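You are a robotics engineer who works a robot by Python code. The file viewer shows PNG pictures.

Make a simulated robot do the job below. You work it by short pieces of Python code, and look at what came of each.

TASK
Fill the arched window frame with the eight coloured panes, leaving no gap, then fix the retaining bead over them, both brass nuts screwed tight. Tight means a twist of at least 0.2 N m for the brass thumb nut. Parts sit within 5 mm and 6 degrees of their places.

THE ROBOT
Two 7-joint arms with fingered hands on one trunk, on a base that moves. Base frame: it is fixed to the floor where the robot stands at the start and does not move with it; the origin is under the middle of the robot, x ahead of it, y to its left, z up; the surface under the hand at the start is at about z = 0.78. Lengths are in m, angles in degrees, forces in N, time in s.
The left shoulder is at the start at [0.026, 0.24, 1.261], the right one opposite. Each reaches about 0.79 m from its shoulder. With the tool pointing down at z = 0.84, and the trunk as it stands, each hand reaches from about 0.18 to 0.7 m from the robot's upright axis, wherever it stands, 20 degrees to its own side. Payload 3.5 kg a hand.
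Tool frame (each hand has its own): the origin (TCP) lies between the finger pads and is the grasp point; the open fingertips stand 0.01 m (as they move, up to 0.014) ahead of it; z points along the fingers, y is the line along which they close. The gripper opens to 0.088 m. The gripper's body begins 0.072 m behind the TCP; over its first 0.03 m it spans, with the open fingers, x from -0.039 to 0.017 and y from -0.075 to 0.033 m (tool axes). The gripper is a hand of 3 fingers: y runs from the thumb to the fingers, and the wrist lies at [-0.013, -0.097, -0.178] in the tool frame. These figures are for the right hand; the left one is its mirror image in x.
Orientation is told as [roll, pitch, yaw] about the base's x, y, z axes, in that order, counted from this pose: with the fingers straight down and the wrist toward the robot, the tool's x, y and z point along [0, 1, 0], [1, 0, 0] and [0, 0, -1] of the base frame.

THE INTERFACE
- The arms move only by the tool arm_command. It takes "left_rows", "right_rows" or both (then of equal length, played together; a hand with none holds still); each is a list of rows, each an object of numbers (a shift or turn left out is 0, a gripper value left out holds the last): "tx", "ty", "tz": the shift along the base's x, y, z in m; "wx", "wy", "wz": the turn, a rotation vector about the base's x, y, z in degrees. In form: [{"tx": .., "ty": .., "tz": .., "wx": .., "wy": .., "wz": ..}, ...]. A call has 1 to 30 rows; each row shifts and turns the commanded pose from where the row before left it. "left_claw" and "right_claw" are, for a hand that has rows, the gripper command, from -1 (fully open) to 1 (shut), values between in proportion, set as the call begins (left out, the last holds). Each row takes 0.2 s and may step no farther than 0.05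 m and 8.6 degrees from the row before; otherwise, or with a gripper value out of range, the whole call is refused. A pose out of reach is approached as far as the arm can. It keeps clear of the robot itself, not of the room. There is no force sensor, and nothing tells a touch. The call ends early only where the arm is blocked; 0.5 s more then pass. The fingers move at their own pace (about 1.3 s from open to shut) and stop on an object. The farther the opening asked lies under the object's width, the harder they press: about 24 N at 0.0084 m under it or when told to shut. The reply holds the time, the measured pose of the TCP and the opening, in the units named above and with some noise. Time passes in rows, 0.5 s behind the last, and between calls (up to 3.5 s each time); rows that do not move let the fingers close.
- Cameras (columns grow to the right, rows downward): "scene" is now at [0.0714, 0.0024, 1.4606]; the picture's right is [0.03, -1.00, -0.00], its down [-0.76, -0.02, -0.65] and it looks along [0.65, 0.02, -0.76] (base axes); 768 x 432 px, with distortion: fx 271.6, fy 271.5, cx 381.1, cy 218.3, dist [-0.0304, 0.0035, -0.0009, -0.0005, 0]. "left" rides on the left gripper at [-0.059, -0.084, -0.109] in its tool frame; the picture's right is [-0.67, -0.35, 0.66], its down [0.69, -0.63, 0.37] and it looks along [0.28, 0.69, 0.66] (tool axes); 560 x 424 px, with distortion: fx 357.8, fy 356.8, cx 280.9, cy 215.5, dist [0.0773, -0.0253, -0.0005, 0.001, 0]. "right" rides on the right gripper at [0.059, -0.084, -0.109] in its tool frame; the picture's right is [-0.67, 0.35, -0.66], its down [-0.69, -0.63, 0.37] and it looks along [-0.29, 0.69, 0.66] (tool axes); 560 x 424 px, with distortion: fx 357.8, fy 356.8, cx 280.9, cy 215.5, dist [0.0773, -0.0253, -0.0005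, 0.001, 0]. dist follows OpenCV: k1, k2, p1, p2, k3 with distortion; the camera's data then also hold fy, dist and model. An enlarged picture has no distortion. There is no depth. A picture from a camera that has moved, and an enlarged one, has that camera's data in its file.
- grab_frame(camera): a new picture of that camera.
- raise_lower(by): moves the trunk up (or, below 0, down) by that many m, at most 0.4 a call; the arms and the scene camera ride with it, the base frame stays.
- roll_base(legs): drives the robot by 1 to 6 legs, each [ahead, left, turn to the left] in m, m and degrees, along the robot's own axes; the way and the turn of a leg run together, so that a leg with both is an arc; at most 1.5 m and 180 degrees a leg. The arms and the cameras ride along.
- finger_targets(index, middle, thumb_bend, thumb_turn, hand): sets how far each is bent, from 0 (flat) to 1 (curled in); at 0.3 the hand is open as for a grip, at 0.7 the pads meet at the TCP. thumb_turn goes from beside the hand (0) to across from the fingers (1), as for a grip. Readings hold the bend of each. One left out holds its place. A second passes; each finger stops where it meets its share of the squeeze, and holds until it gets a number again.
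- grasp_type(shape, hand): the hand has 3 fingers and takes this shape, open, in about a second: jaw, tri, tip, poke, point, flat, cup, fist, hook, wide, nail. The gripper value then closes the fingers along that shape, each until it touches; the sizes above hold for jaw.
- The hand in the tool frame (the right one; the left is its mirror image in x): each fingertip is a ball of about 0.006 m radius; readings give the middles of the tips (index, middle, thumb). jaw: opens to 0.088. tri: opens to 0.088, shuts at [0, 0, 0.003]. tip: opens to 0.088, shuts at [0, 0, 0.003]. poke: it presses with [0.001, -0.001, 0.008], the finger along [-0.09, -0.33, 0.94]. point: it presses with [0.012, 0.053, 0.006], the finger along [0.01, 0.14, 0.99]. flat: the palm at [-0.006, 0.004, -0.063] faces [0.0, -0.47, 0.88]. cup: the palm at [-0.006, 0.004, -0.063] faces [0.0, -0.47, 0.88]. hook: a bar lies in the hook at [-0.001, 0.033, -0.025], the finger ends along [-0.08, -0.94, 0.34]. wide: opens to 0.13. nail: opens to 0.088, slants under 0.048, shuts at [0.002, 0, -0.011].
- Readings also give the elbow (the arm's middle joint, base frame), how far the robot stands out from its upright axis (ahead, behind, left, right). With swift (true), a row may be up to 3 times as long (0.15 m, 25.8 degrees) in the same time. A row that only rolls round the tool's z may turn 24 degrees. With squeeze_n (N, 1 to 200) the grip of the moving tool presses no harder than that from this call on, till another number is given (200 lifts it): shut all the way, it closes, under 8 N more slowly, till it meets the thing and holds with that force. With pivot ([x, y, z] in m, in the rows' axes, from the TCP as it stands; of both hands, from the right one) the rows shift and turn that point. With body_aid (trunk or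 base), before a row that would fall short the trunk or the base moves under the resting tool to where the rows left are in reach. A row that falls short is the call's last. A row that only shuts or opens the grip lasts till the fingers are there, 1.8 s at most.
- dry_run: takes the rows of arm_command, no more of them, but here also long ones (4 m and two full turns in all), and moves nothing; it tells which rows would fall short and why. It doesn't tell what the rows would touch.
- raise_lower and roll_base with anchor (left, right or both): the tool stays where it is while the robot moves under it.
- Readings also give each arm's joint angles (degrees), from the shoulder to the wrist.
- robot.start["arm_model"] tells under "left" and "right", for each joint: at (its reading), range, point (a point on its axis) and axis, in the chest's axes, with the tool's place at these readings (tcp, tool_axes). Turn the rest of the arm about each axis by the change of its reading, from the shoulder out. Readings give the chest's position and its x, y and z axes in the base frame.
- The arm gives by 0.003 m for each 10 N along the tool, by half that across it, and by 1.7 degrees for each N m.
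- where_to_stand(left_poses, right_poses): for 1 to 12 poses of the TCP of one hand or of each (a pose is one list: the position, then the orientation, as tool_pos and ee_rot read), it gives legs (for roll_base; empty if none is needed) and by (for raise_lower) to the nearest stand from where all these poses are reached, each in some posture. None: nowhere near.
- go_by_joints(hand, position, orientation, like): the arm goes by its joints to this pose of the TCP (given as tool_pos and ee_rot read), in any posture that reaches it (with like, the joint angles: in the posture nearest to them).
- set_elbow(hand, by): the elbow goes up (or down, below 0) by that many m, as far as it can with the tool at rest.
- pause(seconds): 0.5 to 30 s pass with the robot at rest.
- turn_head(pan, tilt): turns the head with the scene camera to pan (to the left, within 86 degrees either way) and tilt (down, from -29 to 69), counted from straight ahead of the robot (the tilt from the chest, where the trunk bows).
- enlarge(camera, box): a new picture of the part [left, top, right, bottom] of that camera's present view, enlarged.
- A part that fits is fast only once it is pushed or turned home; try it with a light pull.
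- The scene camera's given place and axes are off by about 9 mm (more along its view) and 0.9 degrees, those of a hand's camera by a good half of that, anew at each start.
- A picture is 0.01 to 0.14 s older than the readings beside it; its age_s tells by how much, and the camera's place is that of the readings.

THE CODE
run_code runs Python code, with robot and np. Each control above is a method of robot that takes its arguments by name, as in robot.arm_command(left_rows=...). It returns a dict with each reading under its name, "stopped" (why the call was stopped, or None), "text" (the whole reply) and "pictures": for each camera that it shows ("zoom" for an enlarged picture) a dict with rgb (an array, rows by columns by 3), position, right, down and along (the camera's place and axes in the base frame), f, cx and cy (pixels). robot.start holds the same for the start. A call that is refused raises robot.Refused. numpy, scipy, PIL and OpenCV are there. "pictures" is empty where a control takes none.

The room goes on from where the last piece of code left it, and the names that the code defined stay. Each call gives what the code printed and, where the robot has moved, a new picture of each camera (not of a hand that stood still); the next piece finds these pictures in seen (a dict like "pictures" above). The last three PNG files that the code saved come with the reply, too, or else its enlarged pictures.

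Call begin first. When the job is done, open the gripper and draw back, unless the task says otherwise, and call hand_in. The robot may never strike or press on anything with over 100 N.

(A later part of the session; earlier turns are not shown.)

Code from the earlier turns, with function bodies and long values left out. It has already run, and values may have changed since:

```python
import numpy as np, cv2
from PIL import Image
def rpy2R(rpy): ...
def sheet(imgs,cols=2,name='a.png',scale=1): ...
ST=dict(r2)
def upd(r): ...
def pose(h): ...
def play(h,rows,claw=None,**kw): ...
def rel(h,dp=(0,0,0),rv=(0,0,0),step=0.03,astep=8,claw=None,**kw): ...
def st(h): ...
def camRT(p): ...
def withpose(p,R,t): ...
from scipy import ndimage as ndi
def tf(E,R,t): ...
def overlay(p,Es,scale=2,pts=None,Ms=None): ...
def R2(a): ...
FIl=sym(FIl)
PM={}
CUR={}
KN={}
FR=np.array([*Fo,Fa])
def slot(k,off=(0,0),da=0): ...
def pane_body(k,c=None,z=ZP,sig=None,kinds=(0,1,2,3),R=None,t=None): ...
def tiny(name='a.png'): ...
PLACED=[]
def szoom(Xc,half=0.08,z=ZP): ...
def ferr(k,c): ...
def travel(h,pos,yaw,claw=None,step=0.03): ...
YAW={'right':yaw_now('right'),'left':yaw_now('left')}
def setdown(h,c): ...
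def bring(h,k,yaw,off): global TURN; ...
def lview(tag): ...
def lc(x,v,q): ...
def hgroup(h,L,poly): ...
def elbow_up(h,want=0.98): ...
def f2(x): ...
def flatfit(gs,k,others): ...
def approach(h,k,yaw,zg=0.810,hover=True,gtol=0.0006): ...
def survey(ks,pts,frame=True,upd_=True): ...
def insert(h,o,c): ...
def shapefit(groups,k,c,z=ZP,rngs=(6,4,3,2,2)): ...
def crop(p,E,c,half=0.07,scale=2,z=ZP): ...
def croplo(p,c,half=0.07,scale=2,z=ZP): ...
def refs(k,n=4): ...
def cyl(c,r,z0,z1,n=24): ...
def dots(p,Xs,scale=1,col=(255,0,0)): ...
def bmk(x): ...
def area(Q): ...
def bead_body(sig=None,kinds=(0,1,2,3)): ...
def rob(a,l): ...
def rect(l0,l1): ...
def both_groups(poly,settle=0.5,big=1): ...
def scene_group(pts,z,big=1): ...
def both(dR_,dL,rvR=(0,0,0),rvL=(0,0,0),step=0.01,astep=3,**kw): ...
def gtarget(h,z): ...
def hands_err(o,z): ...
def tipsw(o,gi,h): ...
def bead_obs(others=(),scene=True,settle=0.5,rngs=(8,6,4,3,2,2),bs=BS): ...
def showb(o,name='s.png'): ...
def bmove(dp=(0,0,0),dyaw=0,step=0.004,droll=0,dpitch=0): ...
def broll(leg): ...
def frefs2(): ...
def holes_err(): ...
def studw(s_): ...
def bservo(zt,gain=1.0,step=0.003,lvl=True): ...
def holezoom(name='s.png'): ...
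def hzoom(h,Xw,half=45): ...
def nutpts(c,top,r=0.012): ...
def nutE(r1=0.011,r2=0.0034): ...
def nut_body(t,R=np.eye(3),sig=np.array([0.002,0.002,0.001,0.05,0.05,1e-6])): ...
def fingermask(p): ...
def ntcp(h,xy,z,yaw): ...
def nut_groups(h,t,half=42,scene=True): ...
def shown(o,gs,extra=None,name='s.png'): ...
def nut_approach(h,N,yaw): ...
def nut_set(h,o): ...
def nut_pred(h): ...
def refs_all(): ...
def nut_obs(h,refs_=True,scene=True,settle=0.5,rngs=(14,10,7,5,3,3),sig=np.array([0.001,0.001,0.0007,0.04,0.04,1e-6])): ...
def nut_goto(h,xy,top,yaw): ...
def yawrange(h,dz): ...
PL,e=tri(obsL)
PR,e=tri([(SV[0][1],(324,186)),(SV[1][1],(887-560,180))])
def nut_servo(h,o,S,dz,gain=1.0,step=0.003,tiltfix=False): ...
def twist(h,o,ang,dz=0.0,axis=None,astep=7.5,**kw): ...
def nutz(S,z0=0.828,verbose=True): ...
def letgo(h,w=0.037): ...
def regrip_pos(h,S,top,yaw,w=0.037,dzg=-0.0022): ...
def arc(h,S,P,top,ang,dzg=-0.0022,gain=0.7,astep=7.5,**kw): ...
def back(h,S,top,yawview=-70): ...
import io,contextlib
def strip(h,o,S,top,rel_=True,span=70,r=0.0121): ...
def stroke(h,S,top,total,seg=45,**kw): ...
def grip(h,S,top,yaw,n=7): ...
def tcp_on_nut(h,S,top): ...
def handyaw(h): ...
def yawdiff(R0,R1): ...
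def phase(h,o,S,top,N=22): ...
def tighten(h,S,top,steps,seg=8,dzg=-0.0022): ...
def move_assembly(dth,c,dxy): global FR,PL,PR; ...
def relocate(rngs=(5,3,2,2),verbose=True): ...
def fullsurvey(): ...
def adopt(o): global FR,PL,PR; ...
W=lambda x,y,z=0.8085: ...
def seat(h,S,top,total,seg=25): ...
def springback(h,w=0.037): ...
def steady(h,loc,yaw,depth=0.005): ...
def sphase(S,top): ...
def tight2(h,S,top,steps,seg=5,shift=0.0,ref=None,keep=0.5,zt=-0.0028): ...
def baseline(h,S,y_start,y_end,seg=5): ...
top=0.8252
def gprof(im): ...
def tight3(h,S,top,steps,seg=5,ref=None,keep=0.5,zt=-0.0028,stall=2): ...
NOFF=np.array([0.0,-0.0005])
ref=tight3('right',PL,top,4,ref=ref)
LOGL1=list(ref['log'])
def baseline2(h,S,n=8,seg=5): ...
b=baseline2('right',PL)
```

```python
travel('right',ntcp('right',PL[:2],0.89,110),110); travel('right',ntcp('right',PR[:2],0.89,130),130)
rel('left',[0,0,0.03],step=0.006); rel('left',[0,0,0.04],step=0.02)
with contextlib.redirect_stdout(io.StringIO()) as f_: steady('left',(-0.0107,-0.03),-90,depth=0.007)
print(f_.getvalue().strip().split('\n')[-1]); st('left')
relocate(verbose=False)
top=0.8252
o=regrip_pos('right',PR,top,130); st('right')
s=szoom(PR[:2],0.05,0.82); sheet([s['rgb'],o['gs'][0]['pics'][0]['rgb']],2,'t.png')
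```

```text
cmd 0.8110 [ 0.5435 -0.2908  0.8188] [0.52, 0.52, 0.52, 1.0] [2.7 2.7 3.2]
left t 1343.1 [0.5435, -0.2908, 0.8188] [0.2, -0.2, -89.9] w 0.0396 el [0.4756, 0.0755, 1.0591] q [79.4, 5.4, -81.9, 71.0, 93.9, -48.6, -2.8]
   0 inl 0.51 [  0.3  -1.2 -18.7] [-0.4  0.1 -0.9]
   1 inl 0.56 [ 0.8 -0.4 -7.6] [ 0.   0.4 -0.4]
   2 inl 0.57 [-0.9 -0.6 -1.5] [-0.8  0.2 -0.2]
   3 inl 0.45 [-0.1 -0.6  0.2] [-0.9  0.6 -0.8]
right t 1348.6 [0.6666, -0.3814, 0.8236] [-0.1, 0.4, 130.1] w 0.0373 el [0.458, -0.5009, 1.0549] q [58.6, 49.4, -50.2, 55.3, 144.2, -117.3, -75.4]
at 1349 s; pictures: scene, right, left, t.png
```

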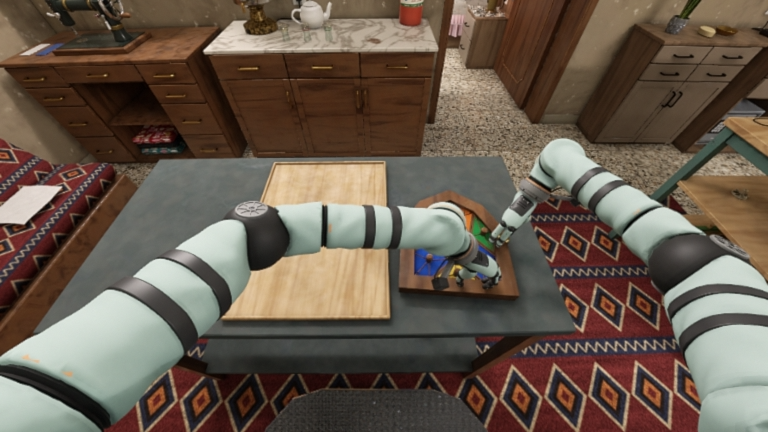

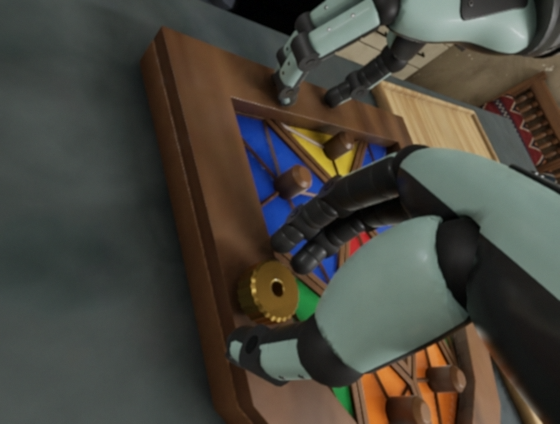

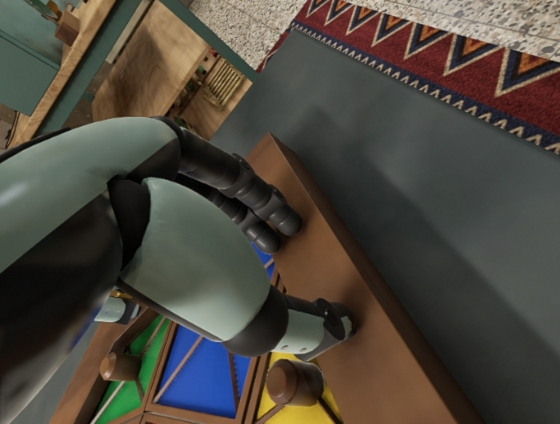

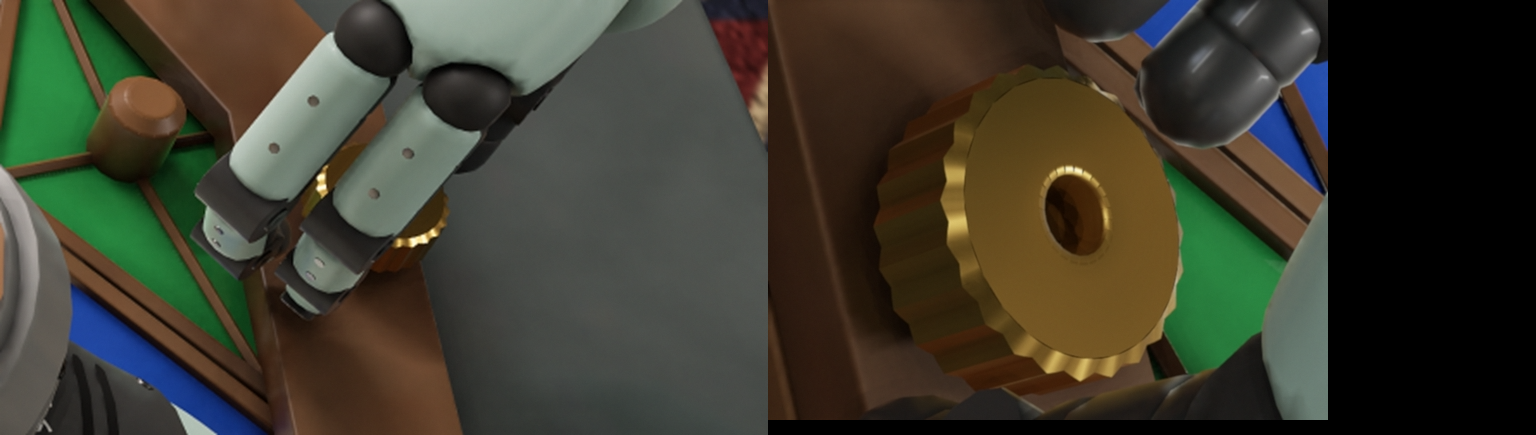

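```python
play('right',[{'tz':0.0}]*4,claw=1,squeeze_n=7); play('right',[{'tz':0.0}]*3)
play('right',[{'tz':0.0}]*5,claw=1,squeeze_n=200)
ref=tight3('right',PR,top,5)
```

```text
start [-0.1, 0.4, 130.1] [-1.2  0.4 -2.8] [[5.0, 12.6, 2.6], [-9.2, 12.7, 2.0], [0.6, -16.4, 2.5]] 0.0155
  yaw 125 lag 0.5 nut +1.0 = 1.0 (c 0.67 inl 0.30) nut in hand [-0.6  0.6 -2.6] [[5.0, 12.6], [-10.2, 14.9], [0.0, -16.5]] 1.0 0.0154
  yaw 120 lag 0.7 nut +0.1 = 1.1 (c 0.83 inl 0.39) nut in hand [-0.8  0.1 -2.6] [[5.3, 13.7], [-10.2, 14.9], [-1.1, -15.6]] 1.0 0.0154
  yaw 115 lag 0.8 nut -0.5 = 0.5 (c 0.76 inl 0.49) nut in hand [-1.4  0.6 -2.6] [[5.3, 13.7], [-10.2, 14.9], [-2.1, -15.1]] 1.0 0.0151
  yaw 110 lag 0.8 nut -2.5 = -1.9 (c 0.45 inl 0.27) nut in hand [ 0.8 -0.4 -3.1] [[0.7, 14.1], [-10.4, 11.1], [-1.0, -16.0]] 1.0 0.0144
  yaw 105 lag 0.6 nut +2.3 = 0.3 (c 0.86 inl 0.52) nut in hand [ 0.2 -0.4 -2.8] [[0.7, 14.1], [-10.4, 11.1], [-2.1, -15.8]] 1.0 0.0147
at 1357 s; pictures: scene, right, u.png, t.png
```

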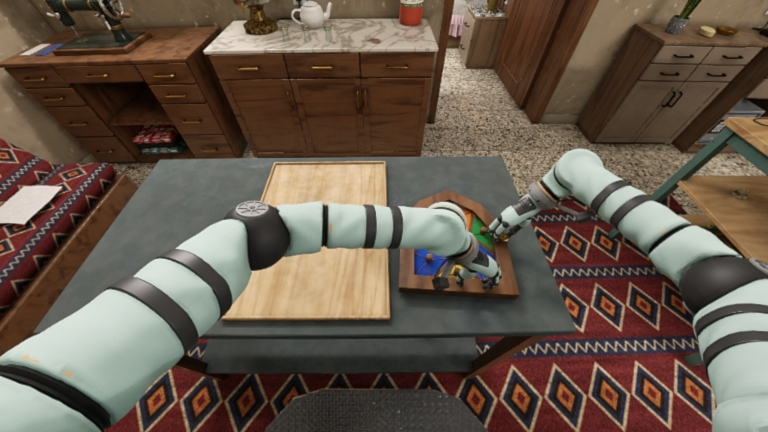

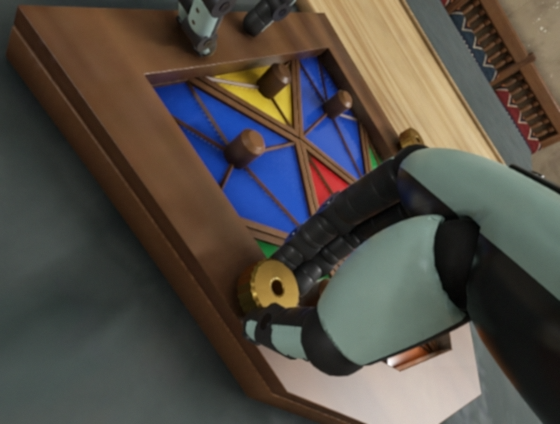

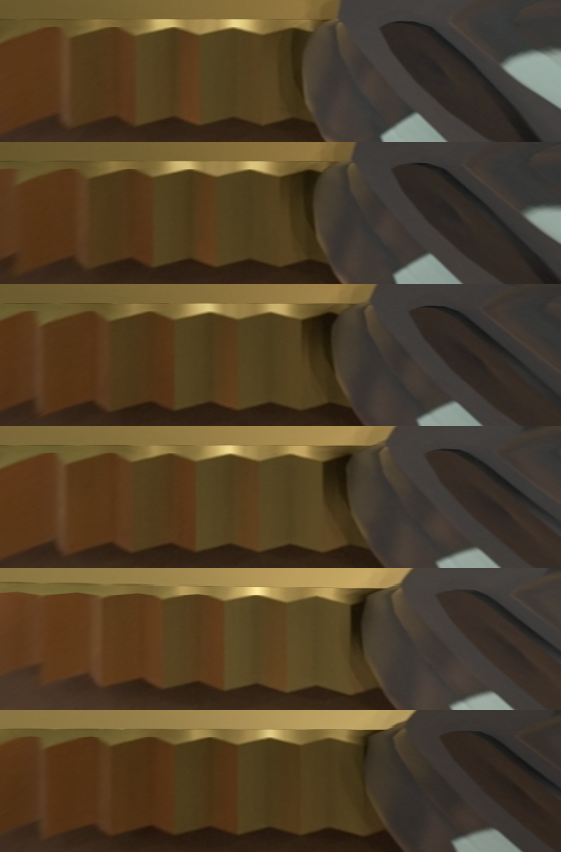

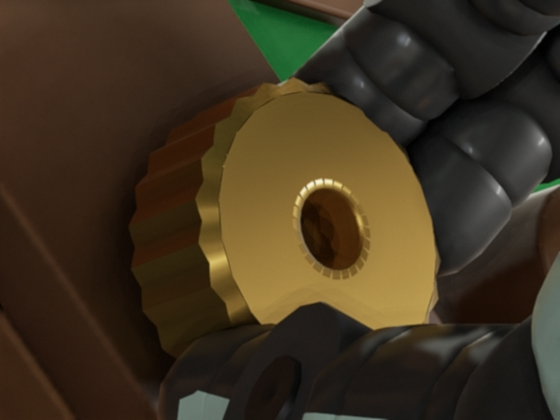

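```python
LOGR2=list(ref['log'])
springback('right',0.04)
b=baseline2('right',PR,n=6); print('free',b,np.mean(b).round(2),'loaded',[l[1] for l in LOGR2],np.mean([l[1] for l in LOGR2[1:]]).round(2))
travel('right',ntcp('right',PR[:2],0.92,90),90); travel('right',(0.58,-0.50,0.95),70)
rel('left',[0,0,0.03],step=0.006); rel('left',[0,0,0.08],step=0.02); travel('left',(0.55,0.12,0.95),-60)
r=upd(robot.roll_base(legs=[[0,-0.17,0]])); print(r['stopped'],ST['robot x, y, heading']); upd(robot.pause(seconds=0.5))
relocate((8,5,3,2,2),verbose=False); relocate(verbose=False); o=fullsurvey(); adopt(o)
a=nutz(PL,0.8253); b=nutz(PR,0.8253)
s=szoom((0.675,-0.265),0.165,0.80); Image.fromarray(cv2.resize(s['rgb'],None,fx=2,fy=2,interpolation=cv2.INTER_CUBIC)).save('t.png')
```

```text
null move deg [ 0.   -0.11 -0.41] mm [2.28 0.68 0.22]
  spring back deg [-0.12  0.17  0.34] -> -0.20 N m mm (tool) [ 3.72 -0.29 -0.79] [0.0, 0.2, 105.5] [0.2, 0.3, 105.5]
  null move deg [ 0.    0.   -0.01] mm [-0.04  0.01 -0.06]
free [0.3, 0.3, 0.4, 0.4, 0.3, 0.4] 0.35 loaded [0.5, 0.7, 0.8, 0.8, 0.6] 0.72
None [0.1529, -0.2819, 3.6]
  bead n=1129 inl=0.74 d mm [ 0.1 -0.1  0. ] deg [0.01 0.06 0.06] z 0.8085
  F n=422 inl=0.50 d mm [ 0.1 -0.   0. ] deg [0.   0.   0.07] z 0.7985
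  B2 n=262 inl=0.98 d mm [-0.4 -0.1 -0. ] deg [-0.    0.02 -0.02] z 0.7985
  G2 n=119 inl=0.98 d mm [0.6 0.8 0. ] deg [ 0.    0.   -0.04] z 0.7985
  O1 n=199 inl=0.92 d mm [-0.  -0.1 -0. ] deg [ 0.01  0.04 -0.06] z 0.7985
  O2 n=271 inl=0.69 d mm [-0.4  0.1  0.1] deg [-0.01 -0.05 -0.2 ] z 0.7986
  G1 n=125 inl=0.94 d mm [-0.5  0.4 -0. ] deg [ 0.   -0.   -0.11] z 0.7985
  B1 n=410 inl=0.95 d mm [-0.  -0.1  0.1] deg [ 0.01 -0.02 -0.08] z 0.7986
  R n=372 inl=0.85 d mm [ 0.1 -0.2  0.1] deg [-0.04 -0.05  0.02] z 0.7986
  Y n=124 inl=1.00 d mm [-0.2 -0.  -0. ] deg [-0.   -0.    0.02] z 0.7985
  cam0 d mm [ 0.  -0.  -0.3] deg [-0. -0. -0.]
B2 [ 1.1 -0.5 -0.2]; G2 [2.4 1.  0.1]; O1 [ 0.4 -0.3  0.1]; O2 [-0.3 -0.7 -0.5]; G1 [-2.5  1.5  0.4]; B1 [ 0. -1. -0.]; R [-1.  -0.9 -0. ]; Y [ 0.3 -0.3  0.2]; 
FR [ 0.5559 -0.2625 -0.6321] PL [ 0.6711 -0.147   0.8215] PR [ 0.6684 -0.3807  0.8214]
  nutz t=1385.2 top z 0.82480  lateral [ 0.14 -0.39] inl 0.82 n 79
  nutz t=1385.2 top z 0.82534  lateral [-0.12 -0.46] inl 0.62 n 91
at 1385 s; pictures: scene, right, left, t.png
```

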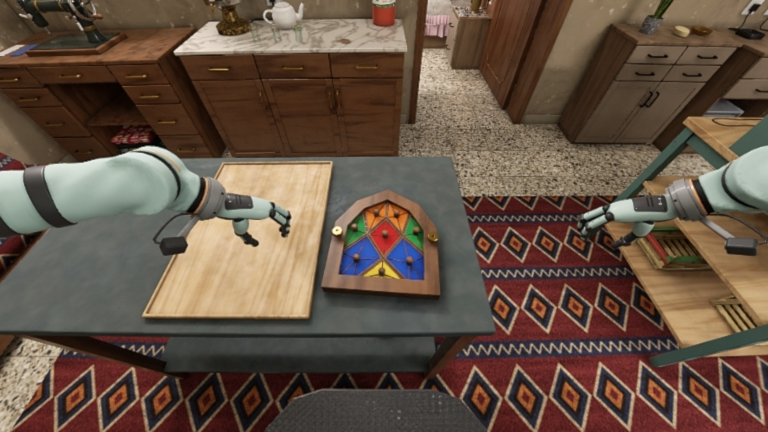

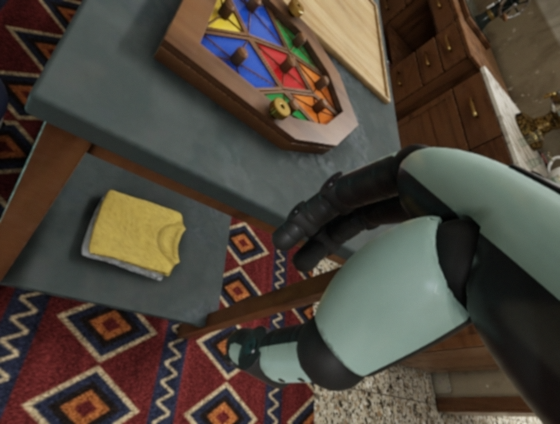

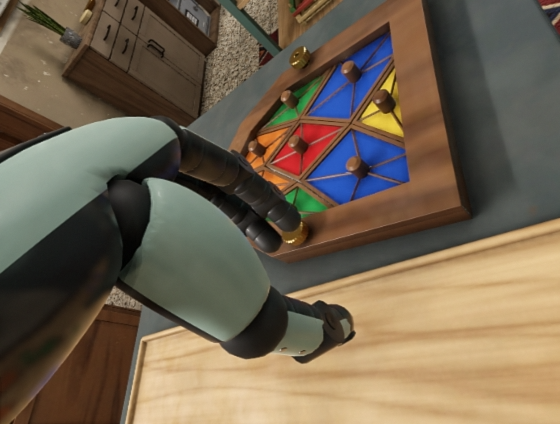

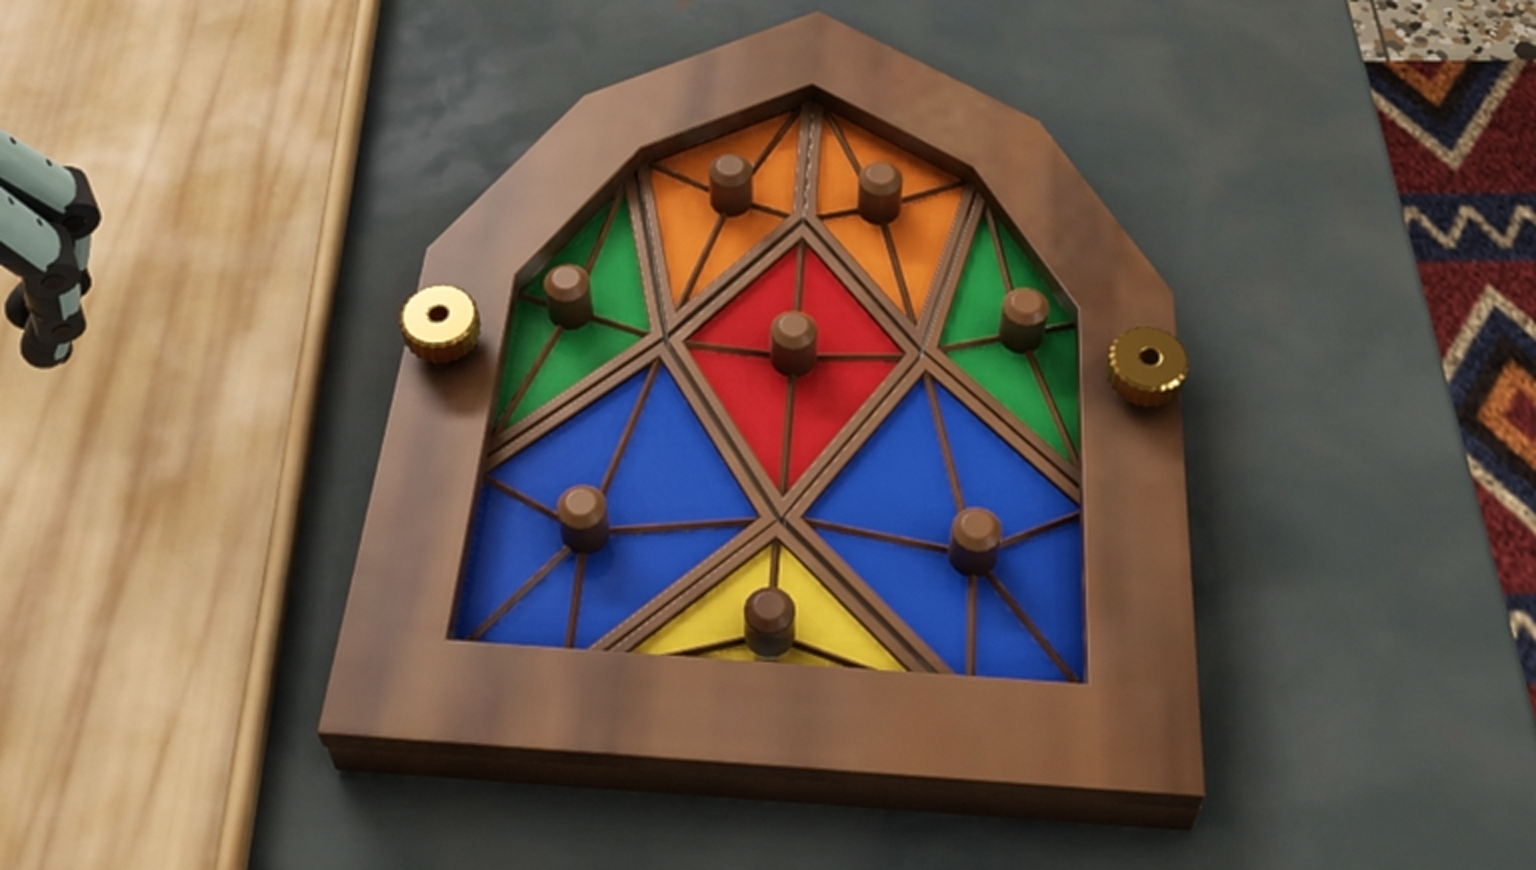

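```python
YAW['right']=70; YAW['left']=-60
travel('right',(0.50,-0.56,0.99),60,claw=-1); travel('left',(0.48,0.0,0.99),-50,claw=-1)
p0=[sphase(PL,0.825)[0],sphase(PR,0.8253)[0]]
upd(robot.pause(seconds=30))
o=fullsurvey(); adopt(o)
p1=[sphase(PL,0.825),sphase(PR,0.8253)]; print('knurl phases',np.round(p0,1),[round(p[0],1) for p in p1])
st('left'); st('right')
sheet([p1[0][3]['s']['rgb'],p1[1][3]['s']['rgb']],2,'t.png')
qs=[hzoom('right',PR-[0,0,0.008],28),hzoom('left',PL-[0,0,0.008],28)]; sheet([q['rgb'] for q in qs],2,'u.png')
```

```text
bead n=1127 inl=0.76 d mm [-0.1  0.1  0.1] deg [ 0.    0.09 -0.02] z 0.8086
  F n=420 inl=0.49 d mm [-0.  0.  0.] deg [ 0.  0. -0.] z 0.7985
  B2 n=260 inl=0.99 d mm [-0.   0.1 -0. ] deg [-0.    0.02  0.03] z 0.7985
  G2 n=117 inl=0.97 d mm [ 0.2  0.3 -0. ] deg [ 0.    0.   -0.04] z 0.7985
  O1 n=198 inl=0.91 d mm [-0.1  0.1 -0. ] deg [ 0.01  0.04 -0.01] z 0.7985
  O2 n=243 inl=0.77 d mm [-0.   0.1  0.1] deg [-0.02 -0.06  0.06] z 0.7986
  G1 n=127 inl=0.93 d mm [-0.1  0.2  0. ] deg [ 0. -0. -0.] z 0.7985
  B1 n=410 inl=0.93 d mm [-0.1  0.1  0.1] deg [ 0.01 -0.02  0.01] z 0.7986
  R n=372 inl=0.88 d mm [-0.   0.1  0.1] deg [-0.04 -0.05  0.02] z 0.7986
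  Y n=124 inl=1.00 d mm [-0.   0.1 -0. ] deg [-0. -0.  0.] z 0.7985
  cam0 d mm [ 0.  -0.  -0.3] deg [ 0. -0. -0.]
B2 [ 1.1 -0.4 -0.2]; G2 [2.6 1.3 0.1]; O1 [ 0.3 -0.2  0.1]; O2 [-0.3 -0.6 -0.5]; G1 [-2.7  1.7  0.4]; B1 [-0.  -0.9  0. ]; R [-1.  -0.8 -0. ]; Y [ 0.3 -0.2  0.2]; 
FR [ 0.5558 -0.2625 -0.6354] PL [ 0.6711 -0.1471  0.8215] PR [ 0.6683 -0.3808  0.8214]
knurl phases [14.6  0.5] [np.float64(14.6), np.float64(0.6)]
left t 1421.4 [0.4788, 0.0009, 0.9881] [0.3, -0.3, -50.2] w 0.083 el [0.2089, 0.2485, 1.2601] q [67.5, 111.1, -70.4, 140.8, 112.1, -37.8, -1.8]
right t 1421.4 [0.4993, -0.5614, 0.9913] [-0.3, 0.4, 60.2] w 0.0802 el [0.2516, -0.7724, 1.3194] q [23.4, 125.0, -34.2, 136.3, 146.8, -29.2, -43.2]
at 1427 s; pictures: scene, right, left, t.png, u.png
```

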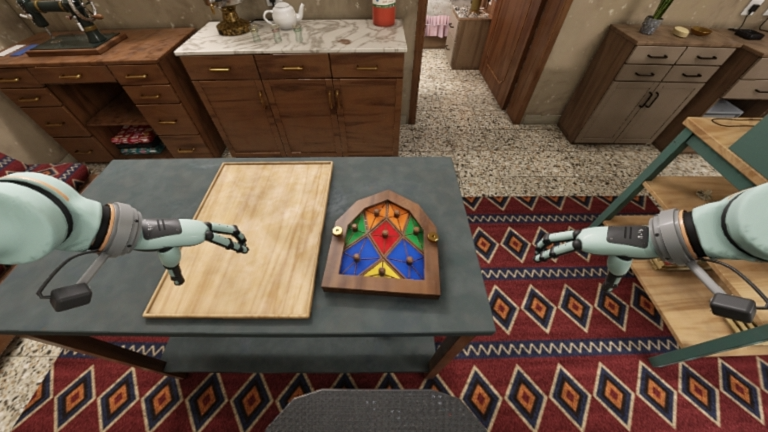

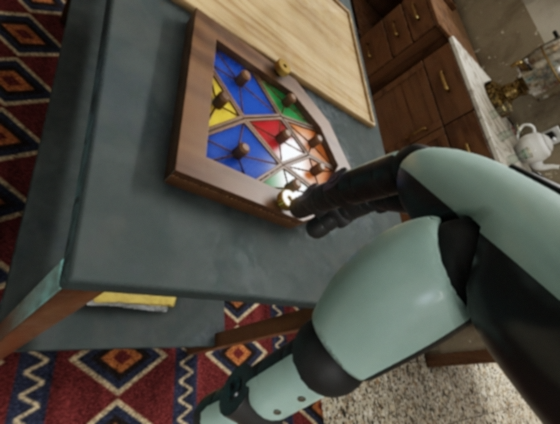

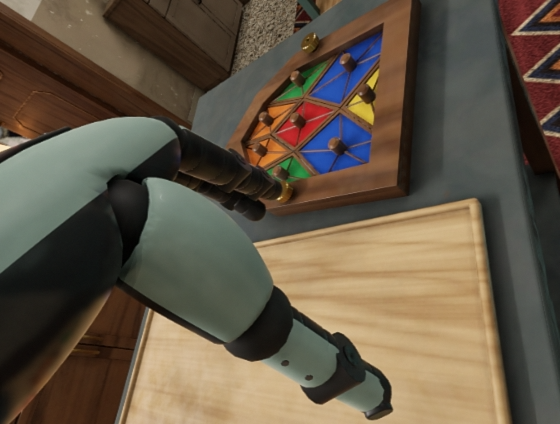

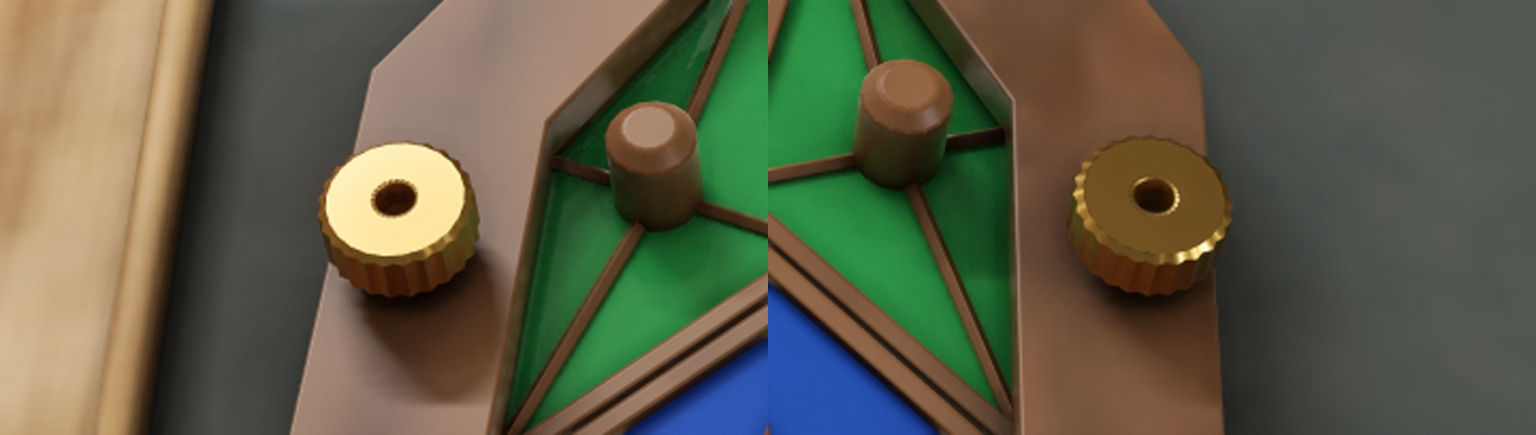

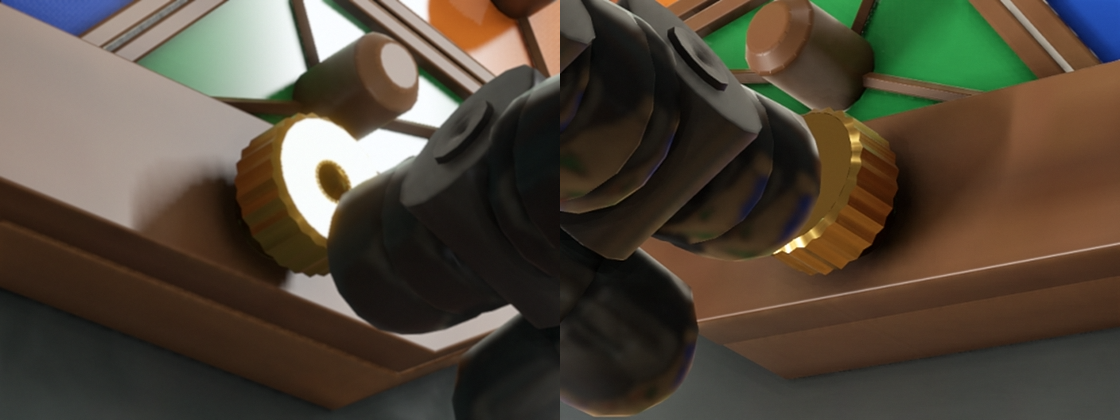

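```python
def quiet_survey():
    with contextlib.redirect_stdout(io.StringIO()): o=fullsurvey(); adopt(o)
    print('t',ST['time'],{j:ferr(j,CUR[j]).round(2).tolist() for j in ('G1','G2','B1','B2')}); return o
for k in range(3): o=quiet_survey()
def wpoly(j,c): return PM[j]@R2(c[2]).T+c[:2]
def segd(P,Q):
    d=[]
    for A,B in ((P,Q),(Q,P)):
        for i in range(len(B)):
            a,b=B[i],B[(i+1)%len(B)]; t=np.clip((A-a)@(b-a)/((b-a)@(b-a)),0,1); d.append(np.linalg.norm(A-a-t[:,None]*(b-a),axis=1).min())
    return min(d)*1e3
FW=np.array(FIl)@R2(FR[2]).T+FR[:2]
for j in ('G1','G2'):
    print(j,'now  ',{k:round(segd(wpoly(j,CUR[j]),wpoly(k,CUR[k])),1) for k in PLACED if k!=j and segd(wpoly(j,CUR[j]),wpoly(k,CUR[k]))<8},'wall',round(segd(wpoly(j,CUR[j]),FW),1))
    print(j,'slots',{k:round(segd(wpoly(j,slot(j)),wpoly(k,slot(k))),1) for k in PLACED if k!=j and segd(wpoly(j,slot(j)),wpoly(k,slot(k)))<8},'wall',round(segd(wpoly(j,slot(j)),FW),1))
    print((wpoly(j,CUR[j])-FR[:2])@R2(FR[2])*1e3)
print(np.array(FIl)*1e3)
ss=[szoom(CUR[j][:2],0.055,0.7985) for j in ('G1','G2')]; sheet([s['rgb'] for s in ss],2,'t.png')
```

```text
t 1421.4 {'G1': [-2.74, 1.82, 0.39], 'G2': [2.64, 1.36, 0.07], 'B1': [-0.0, -0.91, 0.01], 'B2': [1.13, -0.4, -0.16]}
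t 1421.4 {'G1': [-2.75, 1.83, 0.38], 'G2': [2.67, 1.39, 0.06], 'B1': [-0.01, -0.9, 0.01], 'B2': [1.13, -0.39, -0.15]}
t 1421.4 {'G1': [-2.76, 1.84, 0.38], 'G2': [2.67, 1.39, 0.06], 'B1': [-0.01, -0.9, 0.01], 'B2': [1.13, -0.39, -0.16]}
G1 now   {'O2': np.float64(3.8), 'B1': np.float64(0.9), 'R': np.float64(4.6)} wall 0.1
G1 slots {'O2': np.float64(1.4), 'B1': np.float64(1.4), 'R': np.float64(1.8)} wall 0.7
[[ 71.0496 103.3041]
 [142.8067 103.7544]
 [204.7872  67.0558]
 [126.3733  46.7129]]
G2 now   {'B2': np.float64(1.1), 'O1': np.float64(0.0), 'R': np.float64(2.1)} wall 0.1
G2 slots {'B2': np.float64(1.4), 'O1': np.float64(1.4), 'R': np.float64(1.8)} wall 0.7
[[ 210.1251  -63.2901]
 [ 148.4326 -100.4708]
 [  76.6742 -100.5799]
 [ 131.555   -43.5591]]
[[   0.      102.6073]
 [   0.     -102.6073]
 [ 145.9315 -102.5781]
 [ 209.2986  -64.4852]
 [ 247.6305    0.    ]
 [ 209.2986   64.4852]
 [ 145.9315  102.5781]]
at 1438 s; pictures: t.png
```

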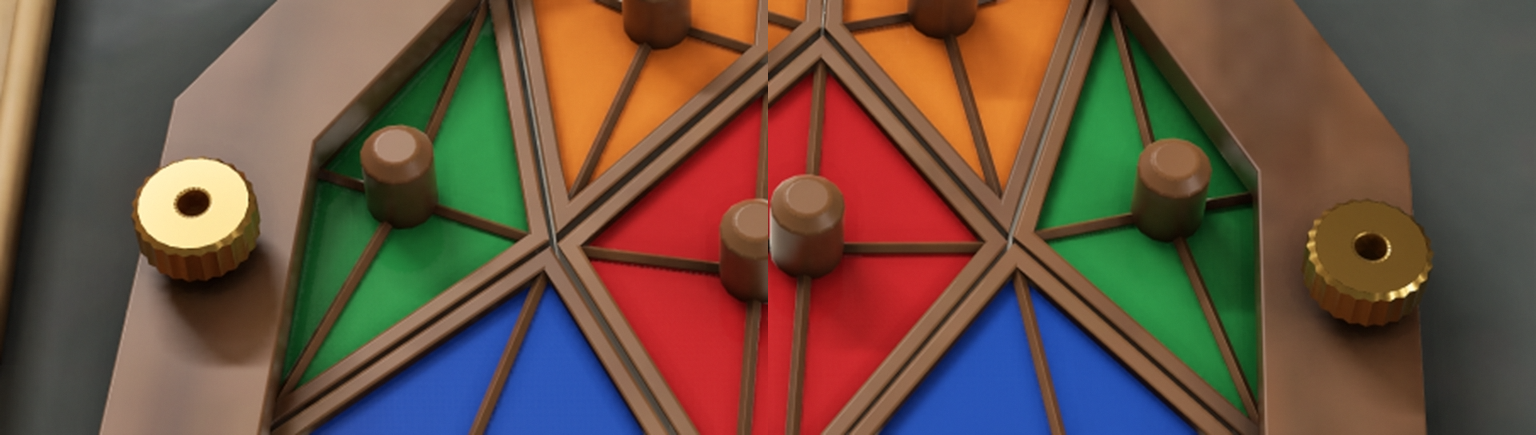

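```python
ims=[]
for j in ('G1','G2'):
    c=slot(j); g=scene_group([(c[:2],0.05)],0.80); p=g['pics'][0]
    Rq,tq=camRT(p); G=o['G'][0]; pv=np.array([*((PL[:2]+PR[:2])/2),0.805]); p=withpose(p,G['dR']@Rq,pv+G['dR']@(tq-pv)+G['d'][:3])
    row=[]
    for cc in (c,CUR[j]):
        b=pane_body(j,c=cc); q=dict(p); q['rgb']=overlay(p,[tf(b['E'],b['R'],b['t'])],1)
        kn=R2(cc[2])@np.array(KN[j])[:2]+cc[:2]
        ring=np.array([[kn[0]+r*np.cos(t),kn[1]+r*np.sin(t),z] for r,z in ((0.0048,0.815),) for t in np.linspace(0,6.28,24)])
        ims.append(dots(q,ring,col=(255,255,255)))
sheet(ims,2,'t.png')
```

```text
at 1441 s; pictures: t.png
```

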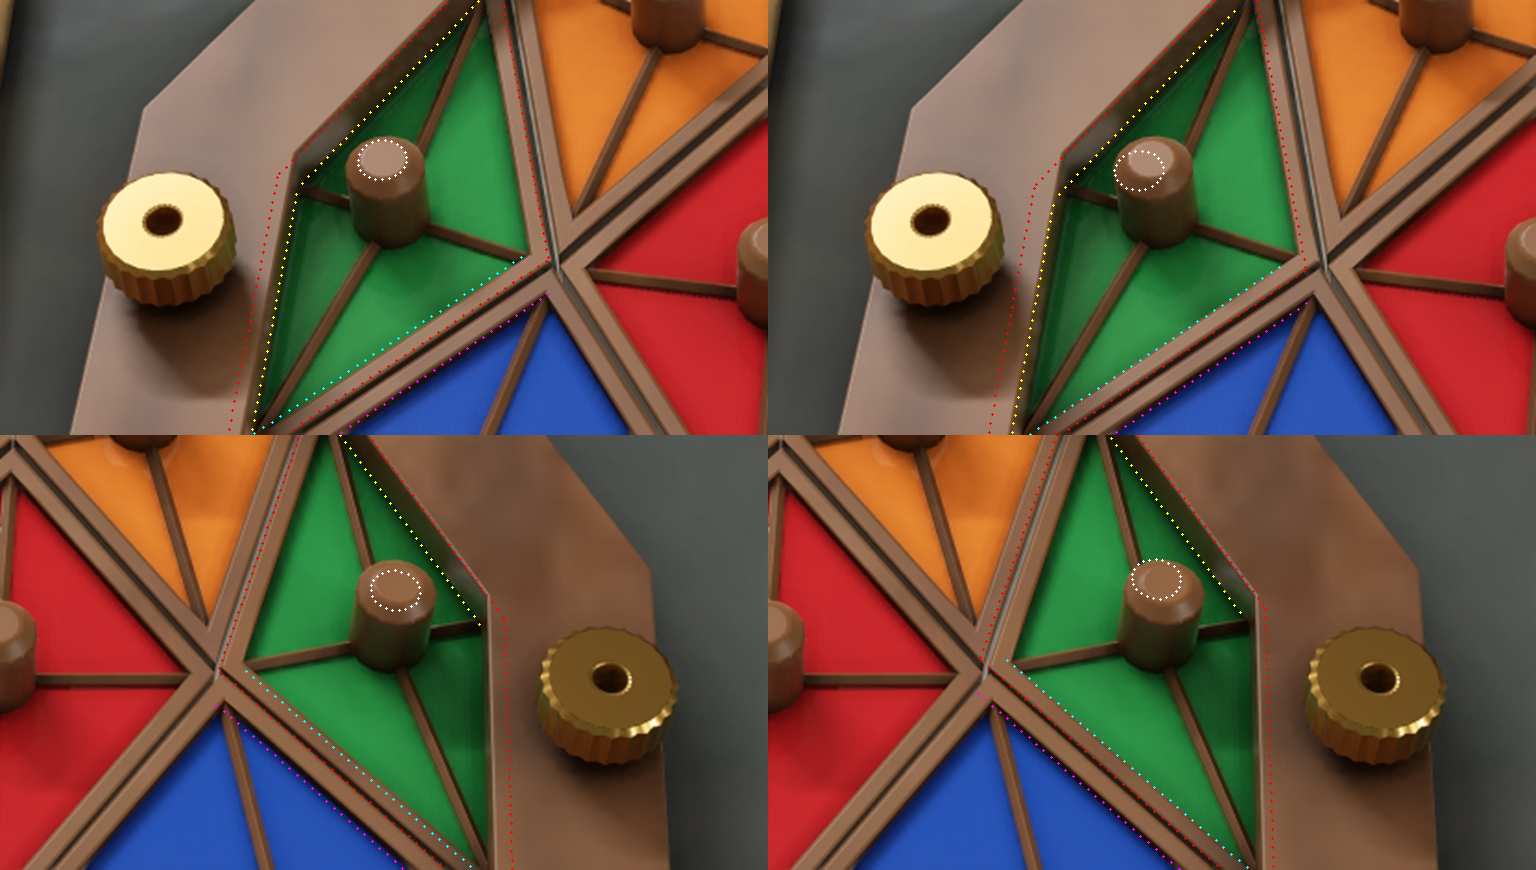

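Request:
hand_in()

```text
Handed in.
```

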